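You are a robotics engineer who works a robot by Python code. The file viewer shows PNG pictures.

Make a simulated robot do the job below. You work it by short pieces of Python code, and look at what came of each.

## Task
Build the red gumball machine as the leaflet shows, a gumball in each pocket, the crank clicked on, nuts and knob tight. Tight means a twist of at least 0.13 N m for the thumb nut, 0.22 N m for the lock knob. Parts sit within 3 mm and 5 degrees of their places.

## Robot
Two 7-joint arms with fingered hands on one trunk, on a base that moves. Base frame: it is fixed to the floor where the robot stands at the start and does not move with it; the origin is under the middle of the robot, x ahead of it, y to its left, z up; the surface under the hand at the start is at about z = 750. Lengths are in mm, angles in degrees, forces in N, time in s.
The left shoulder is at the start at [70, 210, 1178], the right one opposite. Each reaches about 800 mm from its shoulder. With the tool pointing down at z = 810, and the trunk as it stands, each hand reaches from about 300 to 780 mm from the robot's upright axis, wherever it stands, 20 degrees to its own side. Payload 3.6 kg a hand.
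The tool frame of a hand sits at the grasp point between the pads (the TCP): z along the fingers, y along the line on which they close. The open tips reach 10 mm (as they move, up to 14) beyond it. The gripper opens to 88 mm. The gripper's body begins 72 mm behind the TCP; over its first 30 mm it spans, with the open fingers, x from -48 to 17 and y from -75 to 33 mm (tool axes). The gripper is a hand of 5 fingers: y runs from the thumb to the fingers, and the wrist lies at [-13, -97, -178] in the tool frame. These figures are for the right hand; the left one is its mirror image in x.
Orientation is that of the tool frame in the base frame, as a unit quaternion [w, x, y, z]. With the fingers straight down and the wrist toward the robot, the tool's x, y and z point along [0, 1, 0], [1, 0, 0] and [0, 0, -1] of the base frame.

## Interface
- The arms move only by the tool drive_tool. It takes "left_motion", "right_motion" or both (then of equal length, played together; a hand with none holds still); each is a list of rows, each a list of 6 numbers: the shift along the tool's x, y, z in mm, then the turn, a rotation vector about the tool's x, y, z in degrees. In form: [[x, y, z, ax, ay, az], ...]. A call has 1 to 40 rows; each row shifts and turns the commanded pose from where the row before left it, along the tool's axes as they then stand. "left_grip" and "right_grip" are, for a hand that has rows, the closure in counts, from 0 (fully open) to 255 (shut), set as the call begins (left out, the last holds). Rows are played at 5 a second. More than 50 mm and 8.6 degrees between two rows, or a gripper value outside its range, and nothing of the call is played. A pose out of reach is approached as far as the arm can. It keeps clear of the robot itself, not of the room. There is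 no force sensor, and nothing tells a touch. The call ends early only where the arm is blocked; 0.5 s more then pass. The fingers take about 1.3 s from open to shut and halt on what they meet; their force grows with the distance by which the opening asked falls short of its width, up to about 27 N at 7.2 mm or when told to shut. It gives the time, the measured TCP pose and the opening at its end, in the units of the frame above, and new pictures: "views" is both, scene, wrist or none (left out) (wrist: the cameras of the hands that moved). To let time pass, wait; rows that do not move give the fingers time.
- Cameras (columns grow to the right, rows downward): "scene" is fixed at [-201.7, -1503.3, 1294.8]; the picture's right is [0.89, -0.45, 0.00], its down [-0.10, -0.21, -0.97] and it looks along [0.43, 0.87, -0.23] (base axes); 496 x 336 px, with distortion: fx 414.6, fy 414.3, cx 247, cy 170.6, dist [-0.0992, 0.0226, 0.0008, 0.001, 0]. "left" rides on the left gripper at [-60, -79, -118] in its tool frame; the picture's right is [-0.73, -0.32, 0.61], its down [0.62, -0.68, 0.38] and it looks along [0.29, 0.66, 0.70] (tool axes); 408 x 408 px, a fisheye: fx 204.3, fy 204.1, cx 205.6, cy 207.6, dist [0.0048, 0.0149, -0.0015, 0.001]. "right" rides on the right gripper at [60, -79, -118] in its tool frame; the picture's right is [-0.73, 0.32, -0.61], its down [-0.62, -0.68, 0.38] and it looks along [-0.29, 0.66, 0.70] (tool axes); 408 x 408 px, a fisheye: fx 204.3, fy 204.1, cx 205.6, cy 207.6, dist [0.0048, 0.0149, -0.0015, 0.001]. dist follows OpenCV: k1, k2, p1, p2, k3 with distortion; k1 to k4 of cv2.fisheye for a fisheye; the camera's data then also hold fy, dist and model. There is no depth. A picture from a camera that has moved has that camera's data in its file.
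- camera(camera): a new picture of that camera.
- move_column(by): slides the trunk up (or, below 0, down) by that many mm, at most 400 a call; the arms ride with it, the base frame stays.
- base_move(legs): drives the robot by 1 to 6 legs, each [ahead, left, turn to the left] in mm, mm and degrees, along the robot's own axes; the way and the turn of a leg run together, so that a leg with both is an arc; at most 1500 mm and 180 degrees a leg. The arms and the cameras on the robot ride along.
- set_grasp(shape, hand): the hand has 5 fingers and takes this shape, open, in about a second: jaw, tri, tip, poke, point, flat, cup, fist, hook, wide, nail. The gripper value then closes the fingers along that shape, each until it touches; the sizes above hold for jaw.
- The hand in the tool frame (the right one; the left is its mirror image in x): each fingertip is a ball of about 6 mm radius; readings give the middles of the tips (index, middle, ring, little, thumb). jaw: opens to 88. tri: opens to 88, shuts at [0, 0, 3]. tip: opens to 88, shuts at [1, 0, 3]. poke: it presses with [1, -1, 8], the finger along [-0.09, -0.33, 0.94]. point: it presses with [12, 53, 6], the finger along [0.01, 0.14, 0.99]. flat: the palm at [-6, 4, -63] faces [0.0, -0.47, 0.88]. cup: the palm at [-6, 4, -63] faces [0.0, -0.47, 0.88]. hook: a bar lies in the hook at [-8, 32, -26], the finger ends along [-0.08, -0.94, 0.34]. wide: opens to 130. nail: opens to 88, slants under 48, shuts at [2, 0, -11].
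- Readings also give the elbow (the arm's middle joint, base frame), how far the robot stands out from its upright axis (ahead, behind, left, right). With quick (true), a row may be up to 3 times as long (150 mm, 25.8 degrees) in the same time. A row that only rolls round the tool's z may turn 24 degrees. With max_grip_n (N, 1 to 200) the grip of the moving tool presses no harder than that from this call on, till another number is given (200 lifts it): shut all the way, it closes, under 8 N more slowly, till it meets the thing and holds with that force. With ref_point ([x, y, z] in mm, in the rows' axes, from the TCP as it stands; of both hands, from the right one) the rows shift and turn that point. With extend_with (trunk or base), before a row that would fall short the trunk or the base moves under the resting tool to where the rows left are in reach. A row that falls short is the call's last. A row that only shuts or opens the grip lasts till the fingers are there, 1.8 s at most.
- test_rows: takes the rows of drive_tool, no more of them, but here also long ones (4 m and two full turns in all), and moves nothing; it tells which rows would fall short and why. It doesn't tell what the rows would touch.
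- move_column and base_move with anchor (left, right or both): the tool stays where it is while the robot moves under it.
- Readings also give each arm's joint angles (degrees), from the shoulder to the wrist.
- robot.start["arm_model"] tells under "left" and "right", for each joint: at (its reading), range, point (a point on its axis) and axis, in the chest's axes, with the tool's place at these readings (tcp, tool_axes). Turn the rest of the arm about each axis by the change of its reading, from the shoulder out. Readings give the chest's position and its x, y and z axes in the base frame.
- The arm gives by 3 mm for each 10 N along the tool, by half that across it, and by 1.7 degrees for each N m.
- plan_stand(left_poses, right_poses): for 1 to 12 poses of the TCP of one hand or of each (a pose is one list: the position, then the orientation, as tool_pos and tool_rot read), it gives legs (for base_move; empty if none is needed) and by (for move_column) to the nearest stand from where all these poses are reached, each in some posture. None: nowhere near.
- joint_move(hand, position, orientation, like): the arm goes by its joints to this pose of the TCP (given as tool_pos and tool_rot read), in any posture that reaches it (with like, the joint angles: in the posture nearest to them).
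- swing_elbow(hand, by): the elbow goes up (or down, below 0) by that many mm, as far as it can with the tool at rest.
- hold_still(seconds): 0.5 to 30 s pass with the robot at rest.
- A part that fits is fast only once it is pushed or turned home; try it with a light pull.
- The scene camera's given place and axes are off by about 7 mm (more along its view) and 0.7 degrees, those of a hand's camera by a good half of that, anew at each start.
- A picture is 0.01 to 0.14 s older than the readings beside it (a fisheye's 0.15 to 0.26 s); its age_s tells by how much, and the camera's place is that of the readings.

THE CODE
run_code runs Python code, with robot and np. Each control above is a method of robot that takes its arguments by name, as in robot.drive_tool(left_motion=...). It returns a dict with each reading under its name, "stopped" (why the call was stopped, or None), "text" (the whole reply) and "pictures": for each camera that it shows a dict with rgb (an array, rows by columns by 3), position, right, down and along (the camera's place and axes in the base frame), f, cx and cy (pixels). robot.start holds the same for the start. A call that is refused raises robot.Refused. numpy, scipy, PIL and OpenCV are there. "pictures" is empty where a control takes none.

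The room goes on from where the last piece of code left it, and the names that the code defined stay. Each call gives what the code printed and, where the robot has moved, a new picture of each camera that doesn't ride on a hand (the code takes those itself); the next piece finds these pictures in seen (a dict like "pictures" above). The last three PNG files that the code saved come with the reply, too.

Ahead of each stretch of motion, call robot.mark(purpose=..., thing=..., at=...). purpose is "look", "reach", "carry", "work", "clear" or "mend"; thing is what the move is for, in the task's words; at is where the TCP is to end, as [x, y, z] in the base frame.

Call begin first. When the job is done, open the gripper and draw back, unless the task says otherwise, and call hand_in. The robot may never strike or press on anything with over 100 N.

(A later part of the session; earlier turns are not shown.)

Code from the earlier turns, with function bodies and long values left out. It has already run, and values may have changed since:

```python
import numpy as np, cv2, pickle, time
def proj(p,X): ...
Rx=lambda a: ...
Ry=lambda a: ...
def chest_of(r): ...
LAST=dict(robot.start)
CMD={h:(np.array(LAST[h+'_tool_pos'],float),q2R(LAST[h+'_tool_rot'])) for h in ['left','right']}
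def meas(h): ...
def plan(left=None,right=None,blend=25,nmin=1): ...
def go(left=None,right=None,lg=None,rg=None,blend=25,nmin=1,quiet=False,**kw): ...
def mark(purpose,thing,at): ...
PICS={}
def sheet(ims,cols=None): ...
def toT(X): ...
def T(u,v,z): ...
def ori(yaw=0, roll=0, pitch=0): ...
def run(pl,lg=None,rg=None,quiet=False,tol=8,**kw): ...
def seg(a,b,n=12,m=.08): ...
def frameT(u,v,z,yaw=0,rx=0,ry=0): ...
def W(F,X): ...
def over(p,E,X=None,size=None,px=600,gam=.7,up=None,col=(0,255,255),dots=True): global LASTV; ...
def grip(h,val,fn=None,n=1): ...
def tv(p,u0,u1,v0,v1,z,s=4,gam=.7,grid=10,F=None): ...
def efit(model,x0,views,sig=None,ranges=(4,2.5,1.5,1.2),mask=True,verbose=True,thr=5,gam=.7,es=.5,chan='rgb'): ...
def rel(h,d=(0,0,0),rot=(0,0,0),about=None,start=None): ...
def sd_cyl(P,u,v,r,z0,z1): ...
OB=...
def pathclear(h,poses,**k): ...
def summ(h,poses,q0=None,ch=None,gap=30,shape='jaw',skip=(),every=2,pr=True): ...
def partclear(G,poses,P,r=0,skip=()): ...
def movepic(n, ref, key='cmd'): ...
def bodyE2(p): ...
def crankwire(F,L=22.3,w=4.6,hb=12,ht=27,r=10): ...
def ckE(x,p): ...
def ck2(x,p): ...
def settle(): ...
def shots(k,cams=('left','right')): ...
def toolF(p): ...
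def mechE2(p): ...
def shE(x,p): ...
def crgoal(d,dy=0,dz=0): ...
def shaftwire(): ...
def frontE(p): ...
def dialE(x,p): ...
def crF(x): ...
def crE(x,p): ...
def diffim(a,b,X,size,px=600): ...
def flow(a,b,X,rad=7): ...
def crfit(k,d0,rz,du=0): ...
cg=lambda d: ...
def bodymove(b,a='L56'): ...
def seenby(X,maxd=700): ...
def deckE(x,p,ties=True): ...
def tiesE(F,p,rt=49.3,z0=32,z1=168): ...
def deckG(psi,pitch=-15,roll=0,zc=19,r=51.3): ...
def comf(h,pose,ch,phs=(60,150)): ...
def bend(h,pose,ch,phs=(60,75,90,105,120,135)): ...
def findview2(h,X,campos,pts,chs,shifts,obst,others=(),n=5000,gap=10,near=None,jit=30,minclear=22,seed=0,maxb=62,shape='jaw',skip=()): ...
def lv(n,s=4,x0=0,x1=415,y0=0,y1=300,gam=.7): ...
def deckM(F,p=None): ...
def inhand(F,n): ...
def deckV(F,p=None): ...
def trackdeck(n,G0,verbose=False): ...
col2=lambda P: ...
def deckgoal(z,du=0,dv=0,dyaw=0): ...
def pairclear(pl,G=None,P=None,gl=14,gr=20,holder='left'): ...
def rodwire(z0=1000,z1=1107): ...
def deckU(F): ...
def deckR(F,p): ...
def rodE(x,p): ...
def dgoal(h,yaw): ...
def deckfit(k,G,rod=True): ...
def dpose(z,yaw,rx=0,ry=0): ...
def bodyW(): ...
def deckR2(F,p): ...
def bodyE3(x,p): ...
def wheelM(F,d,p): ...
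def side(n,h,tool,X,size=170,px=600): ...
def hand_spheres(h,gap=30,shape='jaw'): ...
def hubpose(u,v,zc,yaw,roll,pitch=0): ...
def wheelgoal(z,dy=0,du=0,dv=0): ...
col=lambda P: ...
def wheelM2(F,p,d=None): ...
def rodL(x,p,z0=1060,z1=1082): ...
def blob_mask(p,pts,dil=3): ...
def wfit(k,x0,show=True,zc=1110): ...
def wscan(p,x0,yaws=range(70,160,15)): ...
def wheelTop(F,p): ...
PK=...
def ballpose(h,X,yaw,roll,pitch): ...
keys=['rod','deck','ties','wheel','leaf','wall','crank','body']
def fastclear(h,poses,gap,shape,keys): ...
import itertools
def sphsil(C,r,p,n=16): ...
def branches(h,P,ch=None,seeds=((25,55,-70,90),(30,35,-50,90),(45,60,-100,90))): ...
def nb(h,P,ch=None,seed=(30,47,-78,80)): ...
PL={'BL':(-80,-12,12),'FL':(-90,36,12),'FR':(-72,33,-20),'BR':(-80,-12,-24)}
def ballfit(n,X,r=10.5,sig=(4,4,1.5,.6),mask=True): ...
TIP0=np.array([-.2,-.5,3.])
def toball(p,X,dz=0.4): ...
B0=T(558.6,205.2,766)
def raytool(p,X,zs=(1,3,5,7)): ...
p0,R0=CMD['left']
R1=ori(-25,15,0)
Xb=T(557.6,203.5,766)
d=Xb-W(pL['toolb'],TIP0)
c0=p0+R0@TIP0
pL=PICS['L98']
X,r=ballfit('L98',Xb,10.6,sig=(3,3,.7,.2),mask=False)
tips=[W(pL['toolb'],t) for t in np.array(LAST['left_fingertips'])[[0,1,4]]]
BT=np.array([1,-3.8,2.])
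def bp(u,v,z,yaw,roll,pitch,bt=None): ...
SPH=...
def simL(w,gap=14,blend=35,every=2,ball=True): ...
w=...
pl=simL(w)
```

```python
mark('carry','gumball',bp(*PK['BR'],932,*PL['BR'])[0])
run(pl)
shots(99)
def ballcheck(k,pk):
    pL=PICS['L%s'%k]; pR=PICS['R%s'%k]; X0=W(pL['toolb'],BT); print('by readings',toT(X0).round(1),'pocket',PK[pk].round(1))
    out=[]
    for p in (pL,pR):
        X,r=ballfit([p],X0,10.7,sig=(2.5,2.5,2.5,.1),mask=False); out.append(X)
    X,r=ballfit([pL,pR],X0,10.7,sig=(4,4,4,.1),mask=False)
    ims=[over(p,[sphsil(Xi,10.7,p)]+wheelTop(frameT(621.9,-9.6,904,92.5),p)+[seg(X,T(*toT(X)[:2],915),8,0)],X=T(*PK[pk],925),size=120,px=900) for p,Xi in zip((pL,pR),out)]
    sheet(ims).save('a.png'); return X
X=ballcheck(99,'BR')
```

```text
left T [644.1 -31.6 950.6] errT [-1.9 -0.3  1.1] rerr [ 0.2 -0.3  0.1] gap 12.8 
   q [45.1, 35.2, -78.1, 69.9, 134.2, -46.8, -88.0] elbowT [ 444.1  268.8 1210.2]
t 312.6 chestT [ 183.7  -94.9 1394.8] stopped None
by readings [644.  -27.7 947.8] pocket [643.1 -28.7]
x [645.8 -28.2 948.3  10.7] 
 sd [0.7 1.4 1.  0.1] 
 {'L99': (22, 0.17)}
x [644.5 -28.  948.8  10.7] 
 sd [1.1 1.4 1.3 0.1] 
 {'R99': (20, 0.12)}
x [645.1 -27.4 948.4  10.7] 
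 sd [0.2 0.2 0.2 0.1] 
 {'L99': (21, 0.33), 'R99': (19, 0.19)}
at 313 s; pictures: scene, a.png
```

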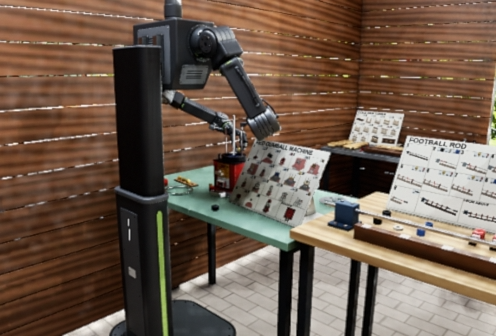

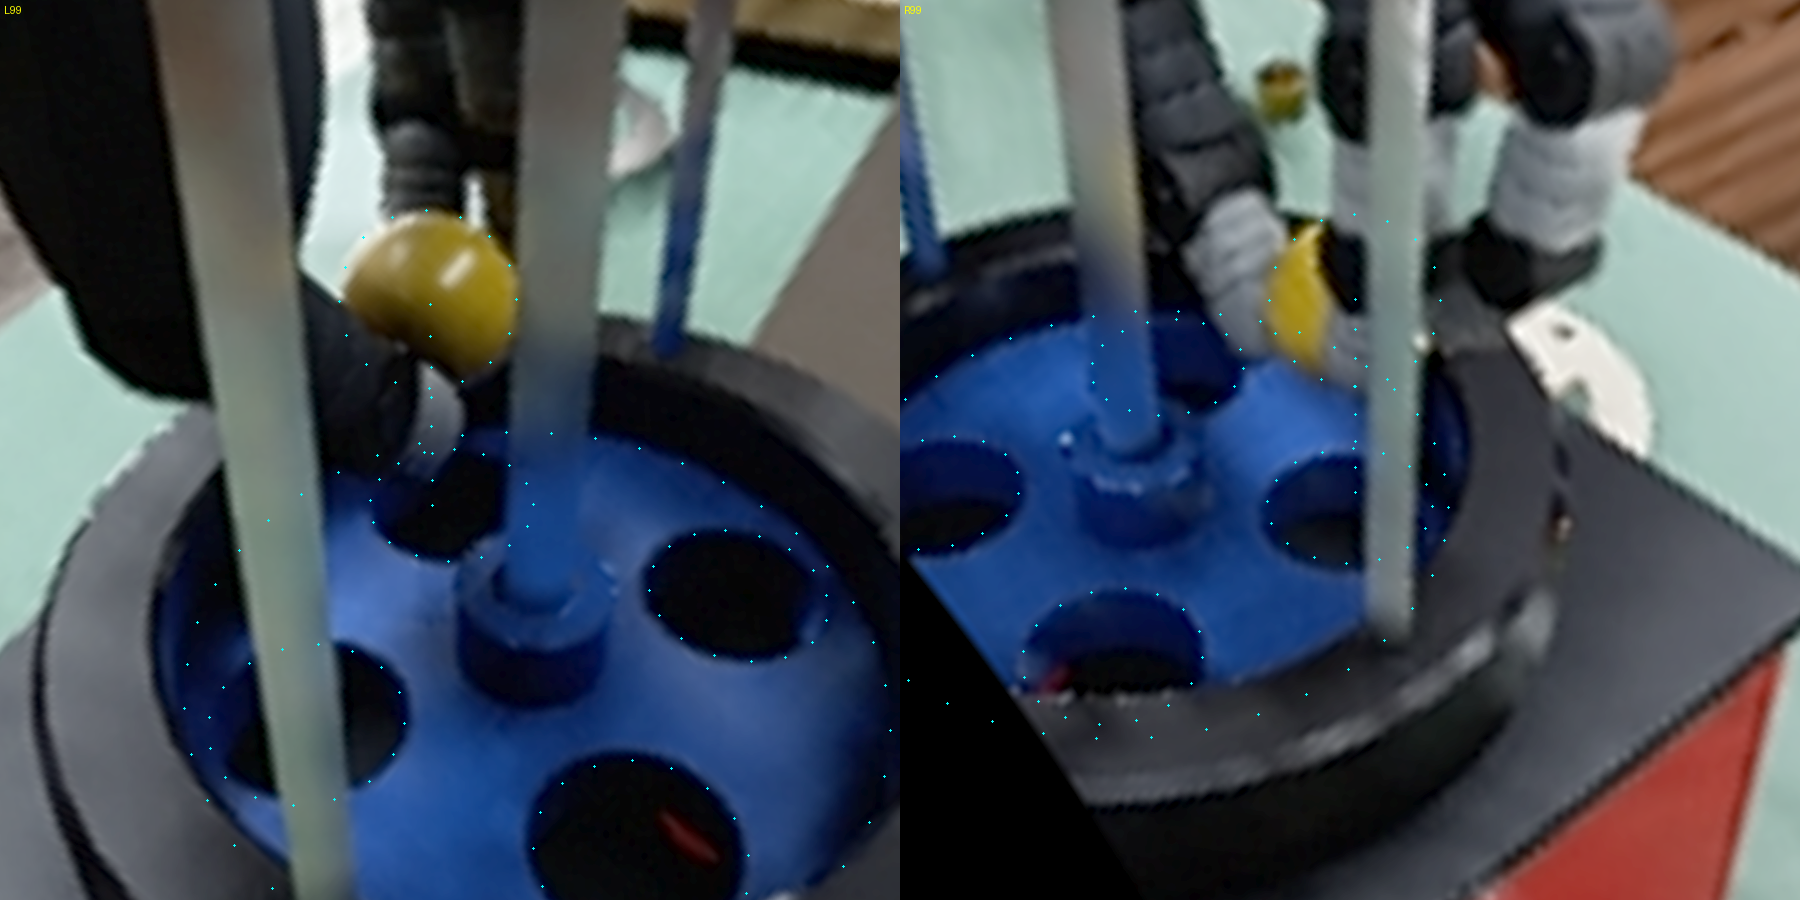

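```python
def dropball(X,pk,z=933,lg=166,k=None):
    d=T(*PK[pk],z)-X; P=(CMD['left'][0]+d,CMD['left'][1])
    print('clear',fastclear('left',[(meas('left')[0]+d,P[1])],32,'tri',keys)[0,:4].round(1))
    go(left=[P+(6,)],quiet=True)
    grip('left',lg,n=3)
    shots(k)
    sheet([over(n,wheelTop(frameT(621.9,-9.6,904,92.5),PICS[n]),X=T(622,-9.6,920),size=140,px=800) for n in ('L%s'%k,'R%s'%k)]).save('a.png')
dropball(X+T(0,-.4,0),'BR',k=100)
```

```text
clear [6.3 9.7 6.7 4.4]
left gap 29.9 [[-7.6, 21.7, 4.3], [7.2, 20.5, 2.6], [20.6, -6.6, -45.8], [31.3, -5.9, -54.0], [0.0, -22.2, 2.6]] T [642.3 -31.8 936.2] t 316.4 None
at 317 s; pictures: scene, a.png
```

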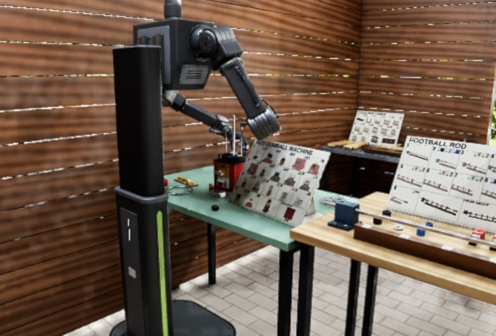

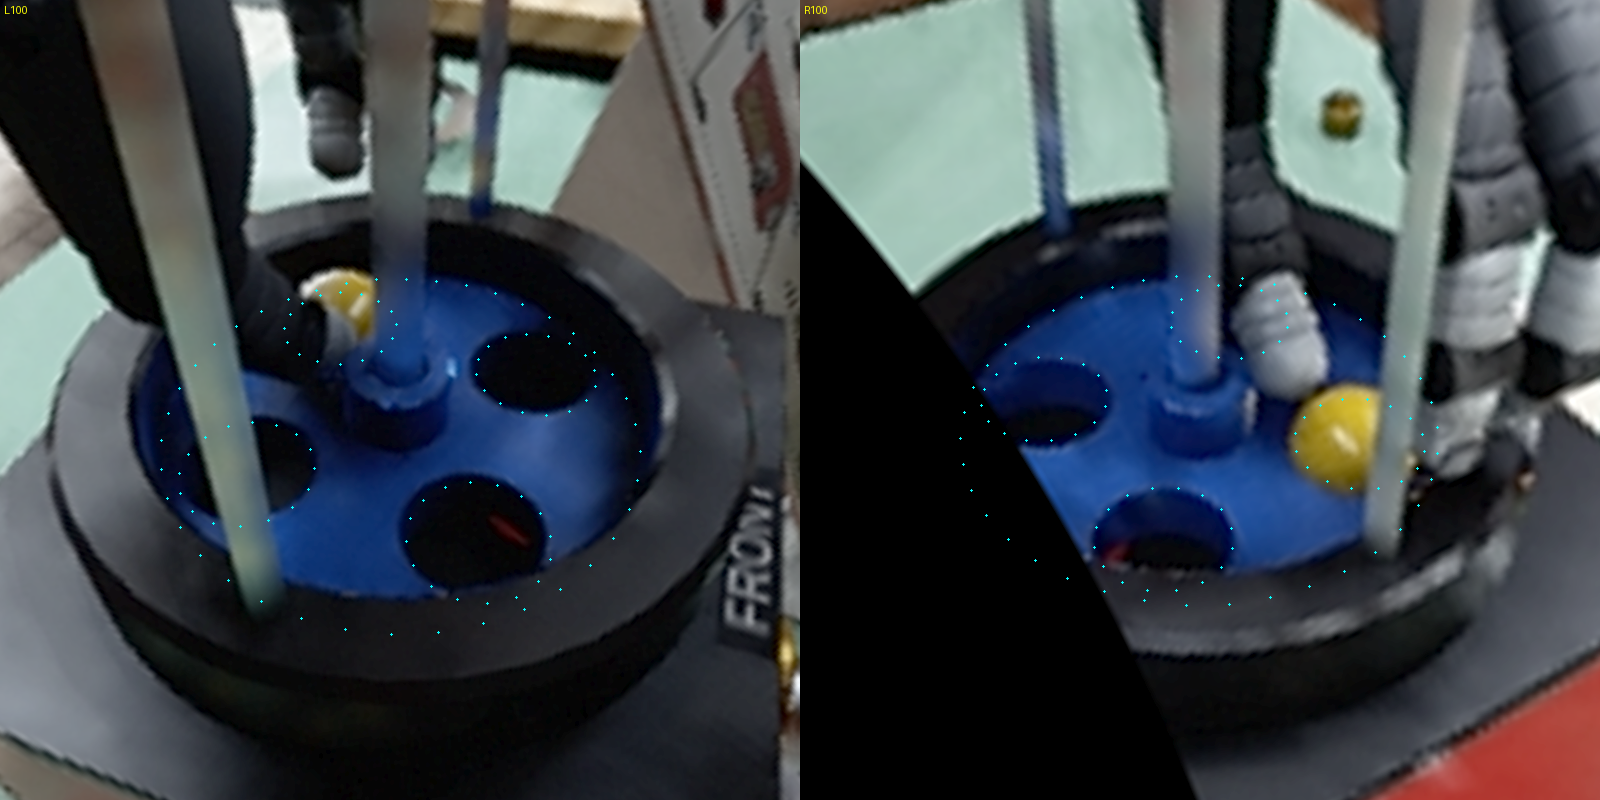

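```python
ballfit(['R100'],T(*PK['BR'],915),10.7,sig=(.7,.7,4,.1),mask=False)
BALL=[T(558.6-.35*i,204.8+39.8*i,766) for i in range(4)]
PICK={1:(-15,12,0),2:(-5,12,0),3:(3,12,0)}
def pickpose(i,dz=0):
    R=ori(PICK[i][0],0,0)@Rx(PICK[i][2])@Ry(PICK[i][1]); return (BALL[i]+[0,0,dz]-R@TIP0,R)
w=[rel('left',(8,0,16))+(10,),bp(682,-10,965,-80,-12,-20)+(25,),bp(670,70,985,-55,-10,10)+(35,),bp(590,190,890,-25,5,15)+(38,),pickpose(1,40)+(35,),pickpose(1,14)+(15,)]
pl=simL(w,gap=33,ball=False)
```

```text
x [642.3 -28.1 913.9  10.7] 
 sd [0.5 0.5 0.7 0.1] 
 {'R100': (16, 0.35)}
19 rows
left
[[  44.1   32.5  -76.7   64.5  134.8  -49.2  -90.7    0.2  446.   255.3 1203. ]
 [  48.2   32.8  -77.9   63.7  133.7  -51.   -86.8    0.   458.5  256.8 1217.7]
 [  54.9   37.7  -84.7   70.4  127.   -45.1  -70.9    0.1  465.4  279.  1247.7]
 [  64.2   42.8  -96.7   80.4  114.8  -37.   -45.8    0.1  469.6  301.4 1285.6]
 [  74.2   44.8 -109.3   87.2   99.5  -34.1  -18.3    0.   476.4  310.8 1321.6]
 [  76.    49.9 -119.8   94.6   72.   -26.9   14.1    0.2  457.8  332.4 1328.5]
 [  66.3   55.7 -116.3   97.7   41.8  -30.7   42.4    0.   423.4  352.9 1305.3]
 [  47.7   59.2 -105.3   94.8    9.3  -31.    67.1    0.2  379.4  363.3 1267.8]
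 [  27.4   56.8  -90.8   84.7  -23.8  -30.2   92.1    0.   338.7  354.8 1224.4]
 [  25.    53.3  -89.1   78.5  -28.4  -28.2   95.8    0.2  338.3  342.5 1208.1]]
[((7, 0), 'wheel'), ((11, 0), 'rod'), ((11, 0), 'ties'), ((12, 1), 'deck'), ((21, 0), 'body')]
hands (72, 999)
at 317 s; pictures: none, as the robot has not moved
```

```python
mark('reach','gumball',pickpose(1)[0])
run(pl,lg=156)
def ballsee(k,i):
    shots(k,('left',)); p=PICS['L%s'%k]
    X,r=ballfit([p],BALL[i],10.65,sig=(3,3,.5,.1),mask=False); print('in tool',(p['toolb'][1].T@(X-p['toolb'][0])).round(1))
    over(p,[sphsil(X,r,p)],X=X,size=90,px=600).save('a.png'); return X,p
X,pL=ballsee(101,1)
```

```text
left T [556.7 244.5 784.6] errT [-1.9  0.4  1.6] rerr [ 0.1 -0.1  0.2] gap 34.0 
   q [24.2, 53.9, -88.4, 80.0, -27.9, -29.2, 94.7] elbowT [ 333.6  350.7 1207.7]
t 321.8 chestT [ 185.2  -92.9 1394.9] stopped None
x [559.1 245.2 766.   10.7] 
 sd [0.6 0.4 0.5 0.1] 
 {'L101': (16, 0.3)}
in tool [-3.2  2.2 18.8]
at 322 s; pictures: scene, a.png
```

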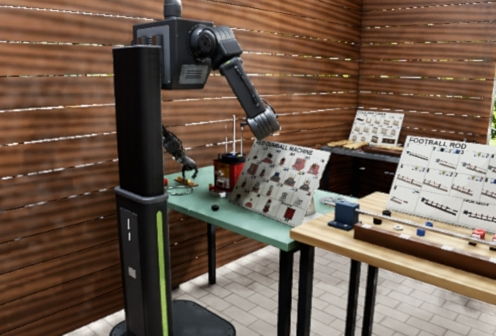

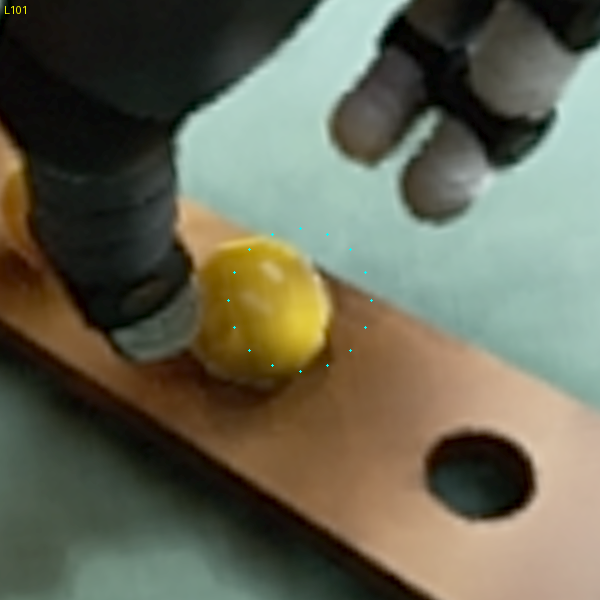

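```python
def yellow(p):
    a=p['rgb'].astype(float); r,g,b=a[...,0],a[...,1],a[...,2]
    return (g>.68*r)&(b<.42*g)&(r>45)&(r>.9*g)
def ballfind(p,X0,z=None,rng=12):
    from scipy.ndimage import map_coordinates as mc
    Y=yellow(p).astype(float); best=None; x0=toT(X0)
    for du in np.arange(-rng,rng+.1,1.):
        for dv in np.arange(-rng,rng+.1,1.):
            C=T(x0[0]+du,x0[1]+dv,x0[2]); a=proj(p,sphsil(C,9,p,16)); b=proj(p,sphsil(C,12.5,p,16))
            s=mc(Y,[a[:,1],a[:,0]],order=1).mean()-mc(Y,[b[:,1],b[:,0]],order=1).mean()
            if best is None or s>best[0]: best=(s,C)
    return best[1]
def ballsee(k,i,new=True):
    if new: shots(k,('left',))
    p=PICS['L%s'%k]
    X,r=ballfit([p],ballfind(p,BALL[i]),10.65,sig=(3,3,.5,.1),mask=False); print('in tool',(p['toolb'][1].T@(X-p['toolb'][0])).round(1))
    sheet([over(p,[sphsil(X,r,p)],X=X,size=90,px=700),tv(p,510,610,170,350,757,s=4)]).save('a.png'); return X,p
X,pL=ballsee(101,1,False)
```

```text
x [553.1 249.2 766.   10.7] 
 sd [0.4 0.3 0.5 0.1] 
 {'L101': (22, 0.27)}
in tool [-0.9 -4.7 19.3]
at 322 s; pictures: a.png
```

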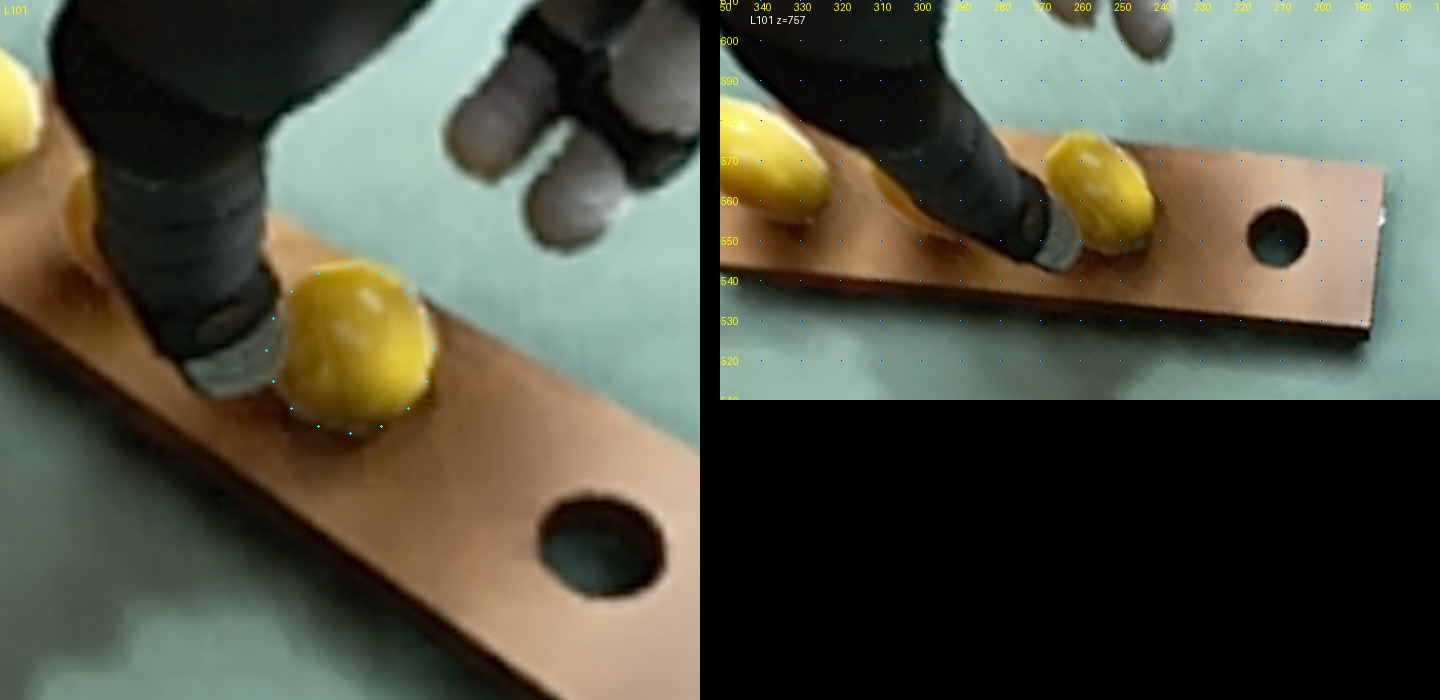

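```python
def ballgrab(X,p,yaw,roll,k,dz=1.3):
    global BT
    p0,R0=CMD['left']; R1=ori(yaw,roll,0); d=X-W(p['toolb'],TIP0); c0=p0+R0@TIP0
    go(left=[(c0+d+[0,0,dz]-R1@TIP0,R1,6)],nmin=2)
    grip('left',255,7,n=3)
    shots(k,('left',)); p=PICS['L%s'%k]
    Xn,r=ballfit([p],ballfind(p,X,rng=6),10.65,sig=(3,3,.7,.1),mask=False); print(raytool(p,Xn),(p['toolb'][1].T@(Xn-p['toolb'][0])).round(1))
    tips=[W(p['toolb'],t) for t in np.array(LAST['left_fingertips'])[[0,1,4]]]; print([toT(t).round(1) for t in tips])
    over(p,[sphsil(Xn,r,p)]+[sphsil(t,6,p,12) for t in tips],X=Xn,size=80,px=600).save('a.png')
ballgrab(X,pL,-12,7,102)
```

```text
left T [554.6 249.1 769.9] errT [-0.8  1.1  1.7] rerr [ 0.1 -0.1  0.1] gap 34.0 
   q [21.1, 52.1, -84.2, 74.3, -31.8, -22.9, 102.0] elbowT [ 328.7  341.6 1198.5]
t 323.6 chestT [ 185.1  -92.8 1394.9] stopped None
left gap 17.3 [[-7.6, 14.1, 2.7], [7.6, 13.9, 3.4], [21.0, -5.8, -50.9], [30.4, -7.0, -55.7], [0.1, -14.8, 2.0]] T [554.1 249.4 770.1] t 325.5 None
x [555.5 250.5 765.7  10.6] 
 sd [0.6 0.4 0.6 0.1] 
 {'L102': (22, 0.21)}
[[-1.4, -1.0, 1.0], [-0.4, 0.4, 3.0], [0.7, 1.7, 5.0], [1.7, 3.1, 7.0]] [0.4 1.4 4.5]
[array([566.3, 239.9, 766.5]), array([569.2, 254.8, 767.7]), array([539.5, 253.2, 768.2])]
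at 326 s; pictures: scene, a.png
```

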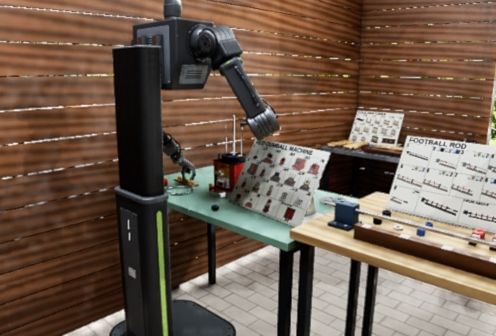

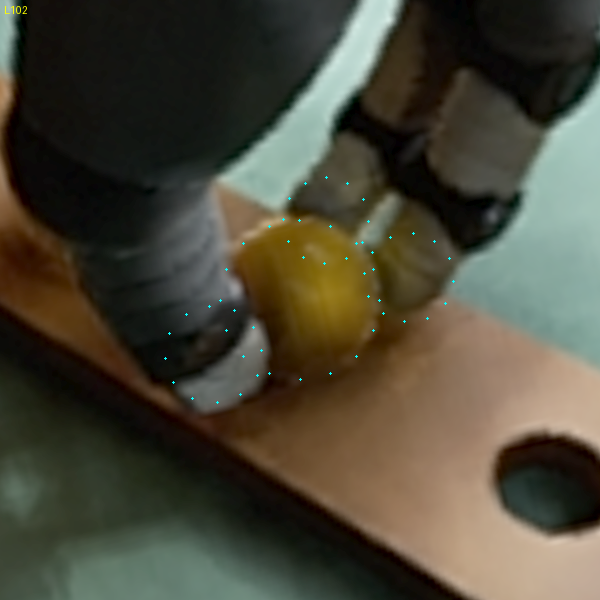

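```python
BT=np.array([0,.9,3.7])
placed=['BR']
def wheelOB(P):
    d=np.minimum(sd_cyl(P,621.9,-9.6,42,904,915),sd_cyl(P,621.9,-9.6,8.8,904,927))
    for n in placed: d=np.minimum(d,np.linalg.norm(P-T(*PK[n],914.3),axis=1)-10.7)
    return d
OB['wheel']=wheelOB
def bestplace(n,yaws,rolls,pitches,z=932,top=5):
    cand=list(itertools.product(yaws,rolls,pitches)); poses=[bp(*PK[n],z,*a) for a in cand]
    C=np.minimum(fastclear('left',poses,30,'tri',keys),fastclear('left',poses,16,'tri',keys)); m=(C+np.array([0,1.5,0,1.5,0,0,0,0])).min(1); out=[]
    for i in np.argsort(-m)[:60]:
        b=bend('left',poses[i],chest_of(LAST))
        if b[0]<65: out.append((cand[i],C[i,:4].round(1).tolist(),b))
    for o in out[:top]: print(n,o)
    return out[0][0]
PL['BL']=bestplace('BL',range(-90,-44,5),range(-42,1,4),range(-20,25,4))
placed=['BR','BL']; PL['FR']=bestplace('FR',range(-95,-54,5),range(24,49,4),range(-28,1,4))
placed=['BR','BL','FR']; PL['FL']=bestplace('FL',range(-115,-74,5),range(24,49,4),range(-12,25,4))
placed=['BR']
```

```text
BL ((-75, -10, 8), [7.0, 2.9, 4.4, 4.0], (30, 495))
BL ((-65, -14, 8), [9.6, 2.9, 5.4, 6.4], (28, 494))
BL ((-70, -14, 8), [8.4, 2.9, 7.0, 5.4], (31, 500))
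BL ((-75, -14, 8), [7.2, 2.9, 8.6, 4.4], (35, 507))
BL ((-80, -14, 8), [6.0, 2.9, 10.2, 2.8], (39, 513))
FR ((-75, 32, -24), [6.0, 2.5, 8.2, 2.9], (0, 423))
FR ((-80, 32, -24), [4.0, 2.5, 9.3, 2.9], (7, 429))
FR ((-90, 36, -24), [4.0, 2.0, 11.1, 2.8], (13, 442))
FR ((-85, 36, -24), [5.9, 2.0, 10.3, 2.8], (9, 434))
FR ((-80, 36, -24), [7.8, 2.0, 9.7, 2.8], (5, 428))
FL ((-90, 36, 12), [5.7, 3.1, 12.8, 3.5], (29, 387))
FL ((-90, 40, 12), [6.3, 2.8, 12.9, 3.2], (30, 386))
FL ((-85, 44, 12), [4.9, 3.5, 14.7, 2.8], (35, 384))
FL ((-90, 44, 12), [6.8, 2.6, 12.9, 2.8], (30, 386))
FL ((-85, 40, 12), [4.5, 3.6, 14.6, 2.6], (35, 384))
at 326 s; pictures: none, as the robot has not moved
```

```python
PL['BL']=(-68,-14,8)
w=[rel('left',(0,0,25))+(9,),bp(590,200,900,-28,3,18)+(35,),bp(668,75,975,-55,-12,12)+(35,),bp(660,22,958,-68,-14,8)+(22,),bp(PK['BL'][0]+2,PK['BL'][1],945,*PL['BL'])+(12,)]
pl=simL(w,gap=18)
pc=pathclear('left',pl['left'],gap=18,shape='tri',skip=('balls','table'))
if pc[0][0]>=7:
    mark('carry','gumball',bp(*PK['BL'],932,*PL['BL'])[0])
    run(pl); shots(103); X=ballcheck(103,'BL')
```

```text
17 rows
left
[[  21.6   52.6  -84.6   75.   -31.1  -22.8  101.5    0.   331.8  342.2 1201.7]
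 [  23.6   55.6  -86.6   80.2  -26.9  -24.7   98.6    0.   332.9  352.9 1215.5]
 [  46.4   59.9 -106.    91.9    6.7  -26.1   71.9    0.   375.8  367.4 1266.6]
 [  71.5   56.8 -125.    97.8   42.6  -27.8   44.8    0.1  425.1  359.9 1320. ]
 [  82.1   49.4 -131.5   95.3   71.1  -23.    20.6    0.1  463.7  335.1 1346.5]
 [  83.3   43.6 -126.7   88.9  103.1  -26.3  -12.1    0.1  487.1  310.8 1350.3]
 [  77.9   38.8 -117.3   82.2  114.3  -33.4  -30.2    0.   499.2  288.3 1328.6]
 [  73.8   34.9 -114.    79.3  116.8  -35.1  -38.3    0.3  505.2  270.2 1309.3]
 [  73.3   34.5 -115.5   81.   115.1  -32.6  -36.2    0.1  505.3  268.2 1306.2]]
[((10, 16), 'deck'), ((10, 16), 'ties'), ((11, 16), 'rod'), ((13, 0), 'table'), ((17, 16), 'wheel')]
[((10, 16), 'deck'), ((16, 16), 'rod'), ((17, 16), 'wheel'), ((24, 16), 'ties')]
hands (89, 999)
Traceback (most recent call last):
  File "code234", line 6, in <module>
    if pc[0][0]>=7:
       ^^^^^^^^^^^
TypeError: '>=' not supported between instances of 'tuple' and 'int'
at 326 s; pictures: none, as the robot has not moved
```

```python
mark('carry','gumball',bp(*PK['BL'],932,*PL['BL'])[0])
run(pl); shots(103); X=ballcheck(103,'BL')
```

```text
left T [641.1  13.6 951.2] errT [-2.5  1.3  2.5] rerr [ 0.1 -0.1  0.2] gap 15.9 
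   q [70.6, 36.6, -110.3, 83.0, 108.1, -35.0, -32.0] elbowT [ 497.3  277.4 1297. ]
t 330.5 chestT [ 185.3  -93.7 1393.9] stopped None
by readings [640.3  13.3 947.5] pocket [641.   11.6]
x [639.7  14.1 948.6  10.7] 
 sd [0.5 0.5 1.4 0.1] 
 {'L103': (21, 0.15)}
x [639.6  14.4 945.5  10.6] 
 sd [1.1 1.6 1.3 0.1] 
 {'R103': (16, 0.23)}
x [639.3  14.4 949.3  10.7] 
 sd [0.2 0.2 0.4 0.1] 
 {'L103': (21, 0.16), 'R103': (17, 0.27)}
at 331 s; pictures: scene, a.png
```

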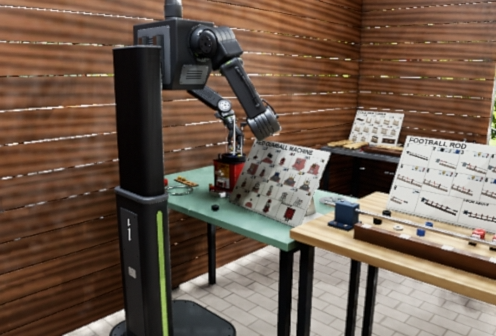

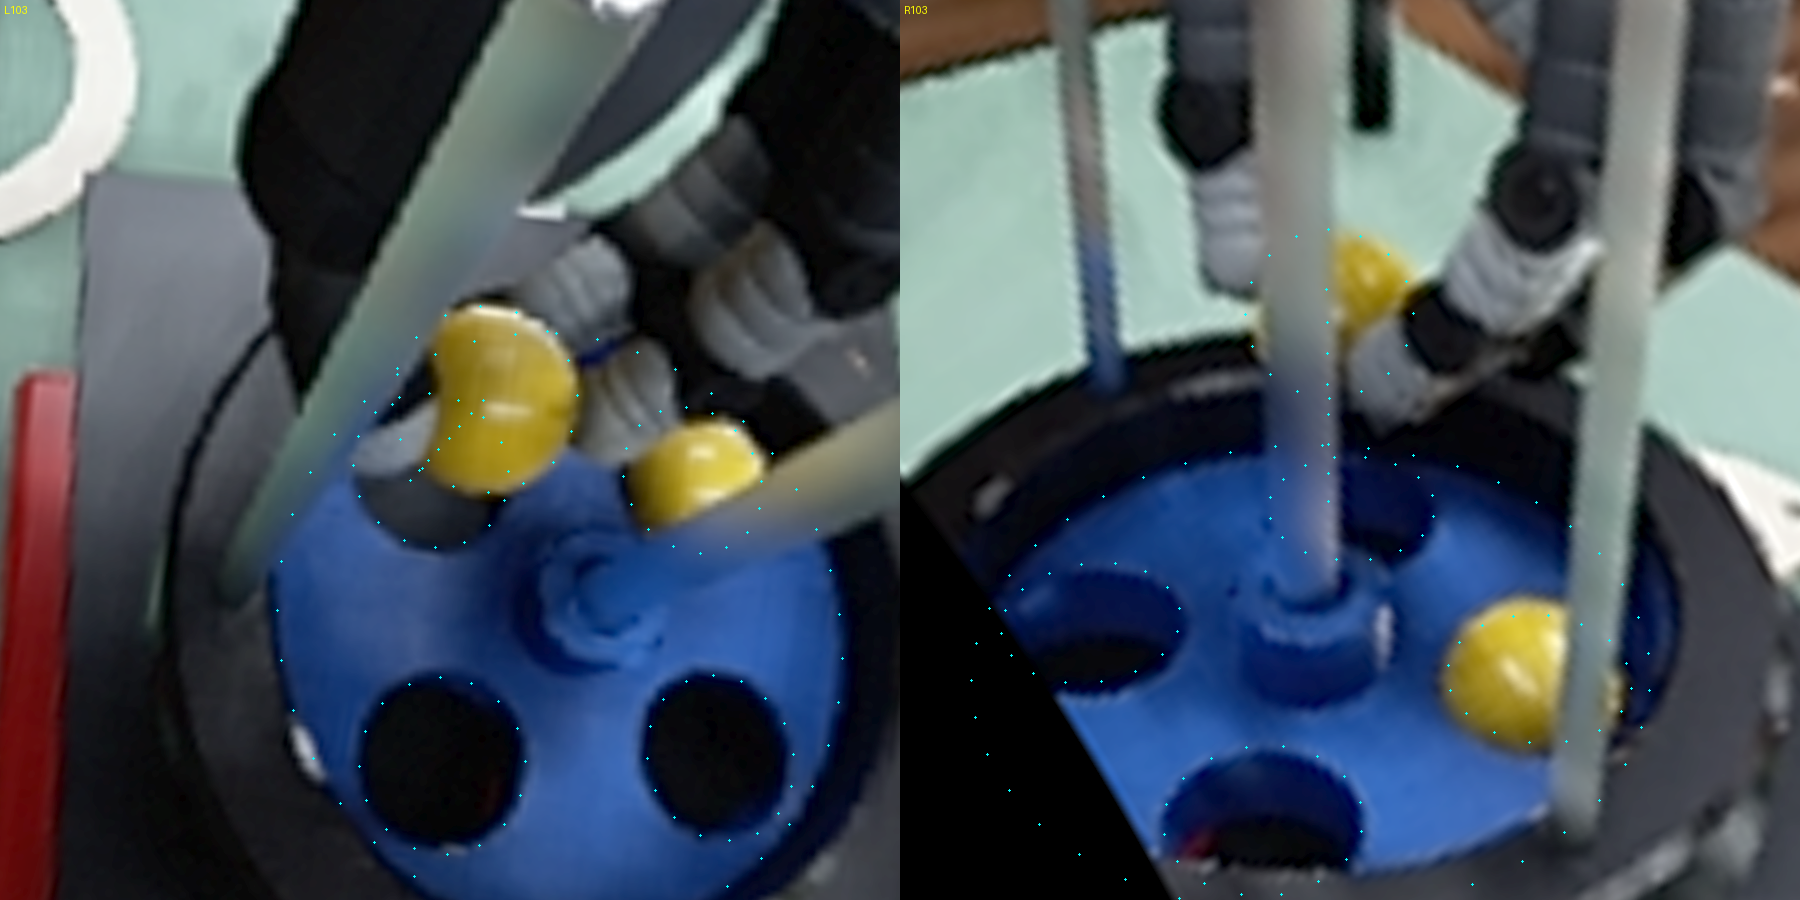

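```python
dropball(X+T(0,-.3,0),'BL',z=932,k=104)
```

```text
clear [12.   1.2  7.1  5.8]
left gap 27.1 [[-7.7, 20.1, 3.3], [6.2, 19.6, 2.9], [21.2, -6.2, -47.3], [30.2, -6.4, -52.1], [0.1, -19.0, 2.1]] T [643.2  12.2 933.6] t 334.3 None
at 335 s; pictures: scene, a.png
```

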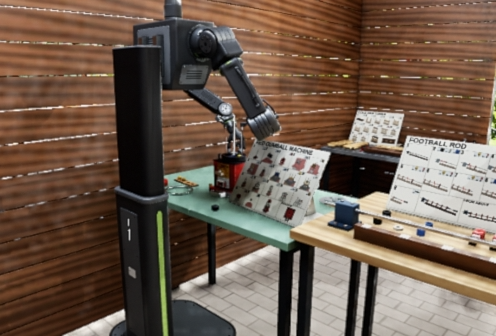

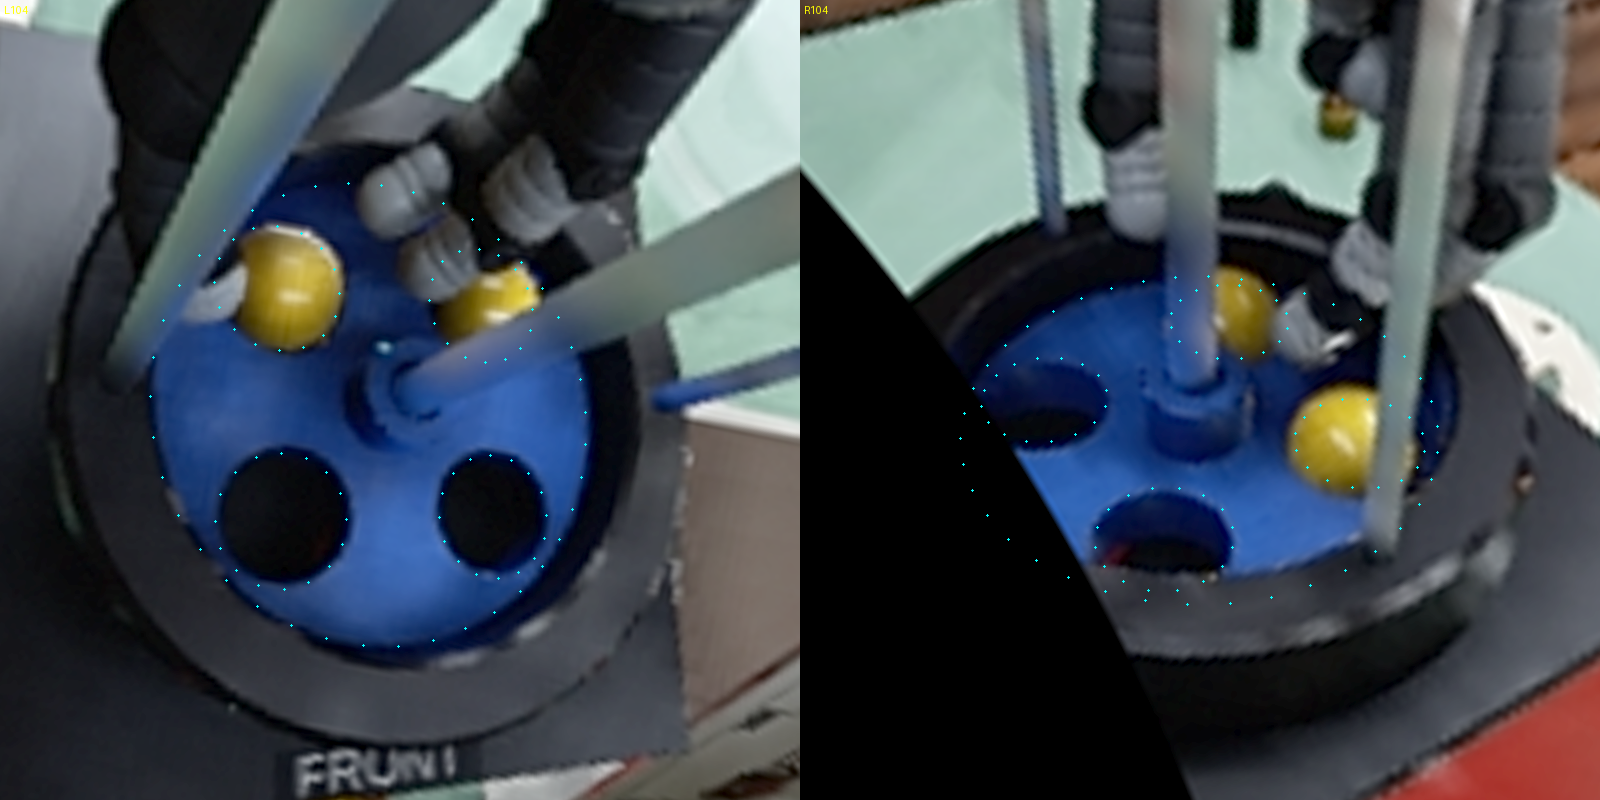

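```python
placed=['BR','BL']
BALL[2]=T(557.5,290,766); BALL[3]=T(560.5,329.6,766)
PICK={2:(0,7,0),3:(8,7,0)}
w=[rel('left',(2,0,14))+(10,),bp(660,22,958,-68,-14,8)+(20,),bp(668,75,975,-55,-12,12)+(35,),bp(590,215,895,-22,3,15)+(38,),pickpose(2,40)+(35,),pickpose(2,14)+(15,)]
pl=simL(w,gap=30,ball=False)
pc=pathclear('left',pl['left'][1:],gap=30,shape='tri',skip=('balls','table'))
assert pc[0][0][0]>=6
mark('reach','gumball',pickpose(2)[0])
run(pl,lg=158)
X,pL=ballsee(105,2)
```

```text
16 rows
left
[[  67.7   34.4 -108.3   78.2  109.9  -35.9  -35.7    0.2  497.2  265.7 1284.1]
 [  70.1   36.2 -107.2   78.7  111.4  -39.   -36.6    0.   497.3  273.8 1296.3]
 [  76.    43.4 -113.1   85.1  104.4  -34.9  -20.5    0.   483.3  306.5 1325. ]
 [  79.5   49.9 -124.5   93.2   82.2  -24.9    7.4    0.2  461.2  334.3 1338.7]
 [  72.9   57.3 -123.3   97.4   50.   -26.    38.9    0.   425.1  360.1 1324.4]
 [  55.6   62.6 -111.4   95.7   20.8  -28.    64.9    0.   382.3  374.9 1292.5]
 [  33.6   61.8  -94.8   87.3  -10.2  -28.9   94.     0.   344.2  371.6 1251.2]
 [  25.1   56.8  -88.3   77.5  -23.4  -28.1  106.8    0.   334.   355.9 1220.8]
 [  24.5   55.6  -87.9   75.5  -24.7  -27.4  107.8    0.2  334.4  351.6 1215.3]]
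[((0, 0), 'deck'), ((9, 0), 'wheel'), ((11, 0), 'ties'), ((15, 0), 'rod'), ((23, 0), 'body')]
hands (88, 999)
left T [556.  290.6 784.3] errT [-2.   0.7  1.3] rerr [-0.  0.  0.] gap 32.8 
   q [22.2, 56.0, -84.6, 76.5, -24.0, -27.6, 105.3] elbowT [ 327.5  353.1 1215.7]
t 339.3 chestT [ 184.7  -92.7 1395.7] stopped None
x [558.5 288.9 766.1  10.7] 
 sd [0.4 0.3 0.5 0.1] 
 {'L105': (24, 0.34)}
in tool [-3.5  2.6 18.4]
at 340 s; pictures: scene, a.png
```

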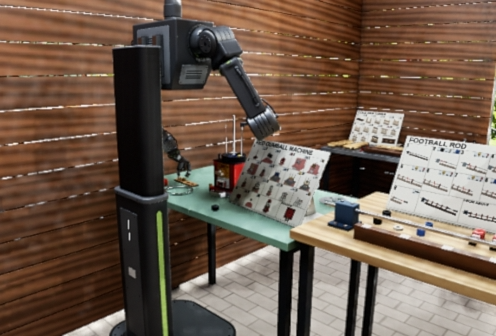

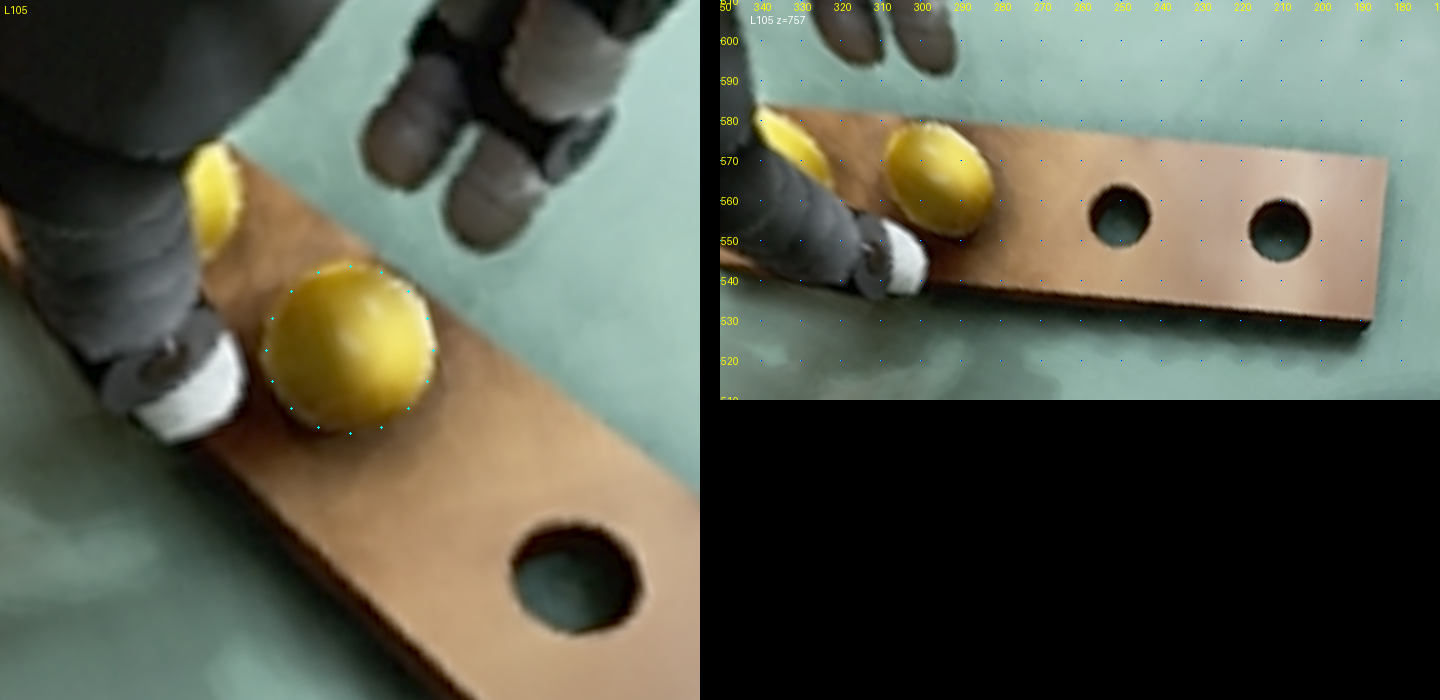

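```python
ballgrab(X,pL,0,7,106)
PL['FR']=(-72,33,-22)
w=[rel('left',(0,0,25))+(9,),bp(555,190,900,-25,15,0)+(35,),bp(555,60,970,-55,28,-12)+(35,),bp(570,-22,962,-70,33,-20)+(25,),bp(PK['FR'][0]-3,PK['FR'][1],946,*PL['FR'])+(14,)]
pl=simL(w,gap=18)
```

```text
left T [558.8 289.4 770.4] errT [-2.2  0.9  1.8] rerr [0.  0.2 0. ] gap 32.8 
   q [21.4, 53.1, -83.5, 71.8, -25.9, -25.8, 106.4] elbowT [ 331.   342.9 1203.3]
t 341.0 chestT [ 184.8  -92.7 1395.7] stopped None
left gap 13.8 [[-7.5, 12.5, 4.4], [7.8, 12.0, 3.4], [20.8, -5.7, -53.0], [31.3, -6.2, -57.3], [0.3, -16.0, 3.1]] T [558.8 289.7 770.4] t 343.0 None
x [558.6 289.3 765.6  10.6] 
 sd [0.5 0.4 0.6 0.1] 
 {'L106': (25, 0.21)}
[[-2.9, -2.7, 1.0], [-1.9, -1.4, 3.0], [-0.9, -0.1, 5.0], [0.2, 1.2, 7.0]] [-0.9 -0.1  5. ]
[array([571.2, 282.6, 765.4]), array([571.1, 297.5, 768.4]), array([542.7, 290.2, 767.7])]
19 rows
left
[[  21.7   53.   -83.7   71.8  -25.4  -25.7  106.1    0.   331.6  344.  1204.5]
 [  23.2   56.1  -85.    77.1  -22.2  -27.7  103.6    0.   330.8  354.8 1217.9]
 [  28.    61.7  -89.7   92.4  -18.4  -34.2   92.     0.   332.2  372.5 1245.1]
 [  33.9   65.4  -93.8  106.6  -13.9  -40.    77.6    0.   336.1  383.1 1267.3]
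 [  36.    65.6  -95.5  116.2  -18.3  -43.8   69.2    0.   339.3  383.7 1270.8]
 [  36.3   63.4  -96.7  121.7  -26.8  -45.1   63.4    0.   345.5  377.7 1262.7]
 [  37.1   59.4  -97.8  123.4  -33.6  -43.4   58.2    0.   357.6  365.7 1249.4]
 [  36.1   53.6  -97.1  118.3  -41.7  -38.    60.1    0.   369.8  346.  1228. ]
 [  35.5   49.1  -95.2  111.7  -48.4  -31.7   64.7    0.   378.9  329.3 1213.3]
 [  35.1   47.   -93.1  106.7  -52.3  -27.5   69.     0.2  382.9  321.  1206.7]]
[((10, 18), 'deck'), ((10, 18), 'rod'), ((13, 0), 'table'), ((13, 18), 'ties'), ((18, 18), 'wheel')]
[((10, 18), 'deck'), ((17, 18), 'rod'), ((19, 18), 'wheel'), ((24, 18), 'ties')]
hands (104, 999)
at 344 s; pictures: scene, a.png
```

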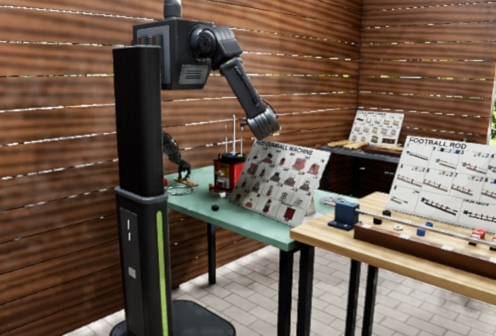

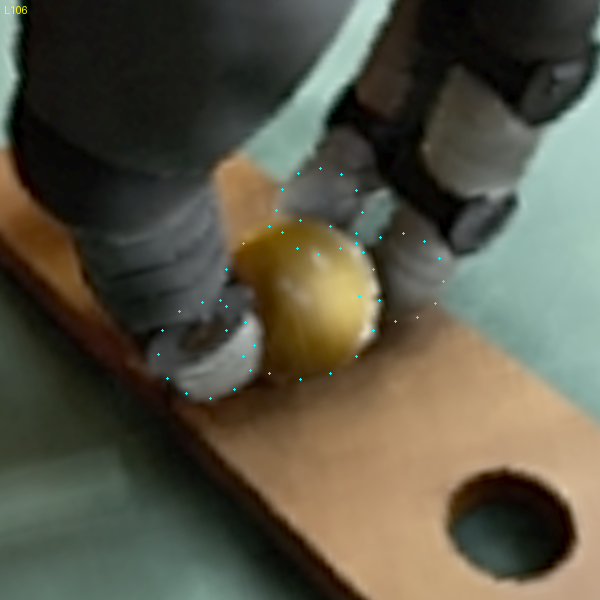

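```python
BT=np.array([-.8,-.3,4.6])
mark('carry','gumball',bp(*PK['FR'],932,*PL['FR'])[0])
run(pl); shots(107); X=ballcheck(107,'FR')
```

```text
left T [595.6 -29.  948. ] errT [-1.7  0.5 -0.5] rerr [-0.  -0.1 -0.1] gap 12.3 
   q [35.7, 47.5, -94.1, 107.9, -52.2, -28.5, 68.7] elbowT [ 384.5  320.7 1206.4]
t 348.0 chestT [ 184.7  -95.2 1393.2] stopped None
by readings [598.1 -29.3 944.4] pocket [602.8 -30.8]
x [597.5 -28.  944.2  10.7] 
 sd [1.5 0.6 0.4 0.1] 
 {'L107': (22, 0.21)}
x [595.9 -29.1 944.7  10.7] 
 sd [0.7 1.3 1.4 0.1] 
 {'R107': (24, 0.3)}
x [598.4 -28.3 944.   10.8] 
 sd [0.2 0.1 0.1 0.1] 
 {'L107': (22, 0.2), 'R107': (21, 0.35)}
at 349 s; pictures: scene, a.png
```

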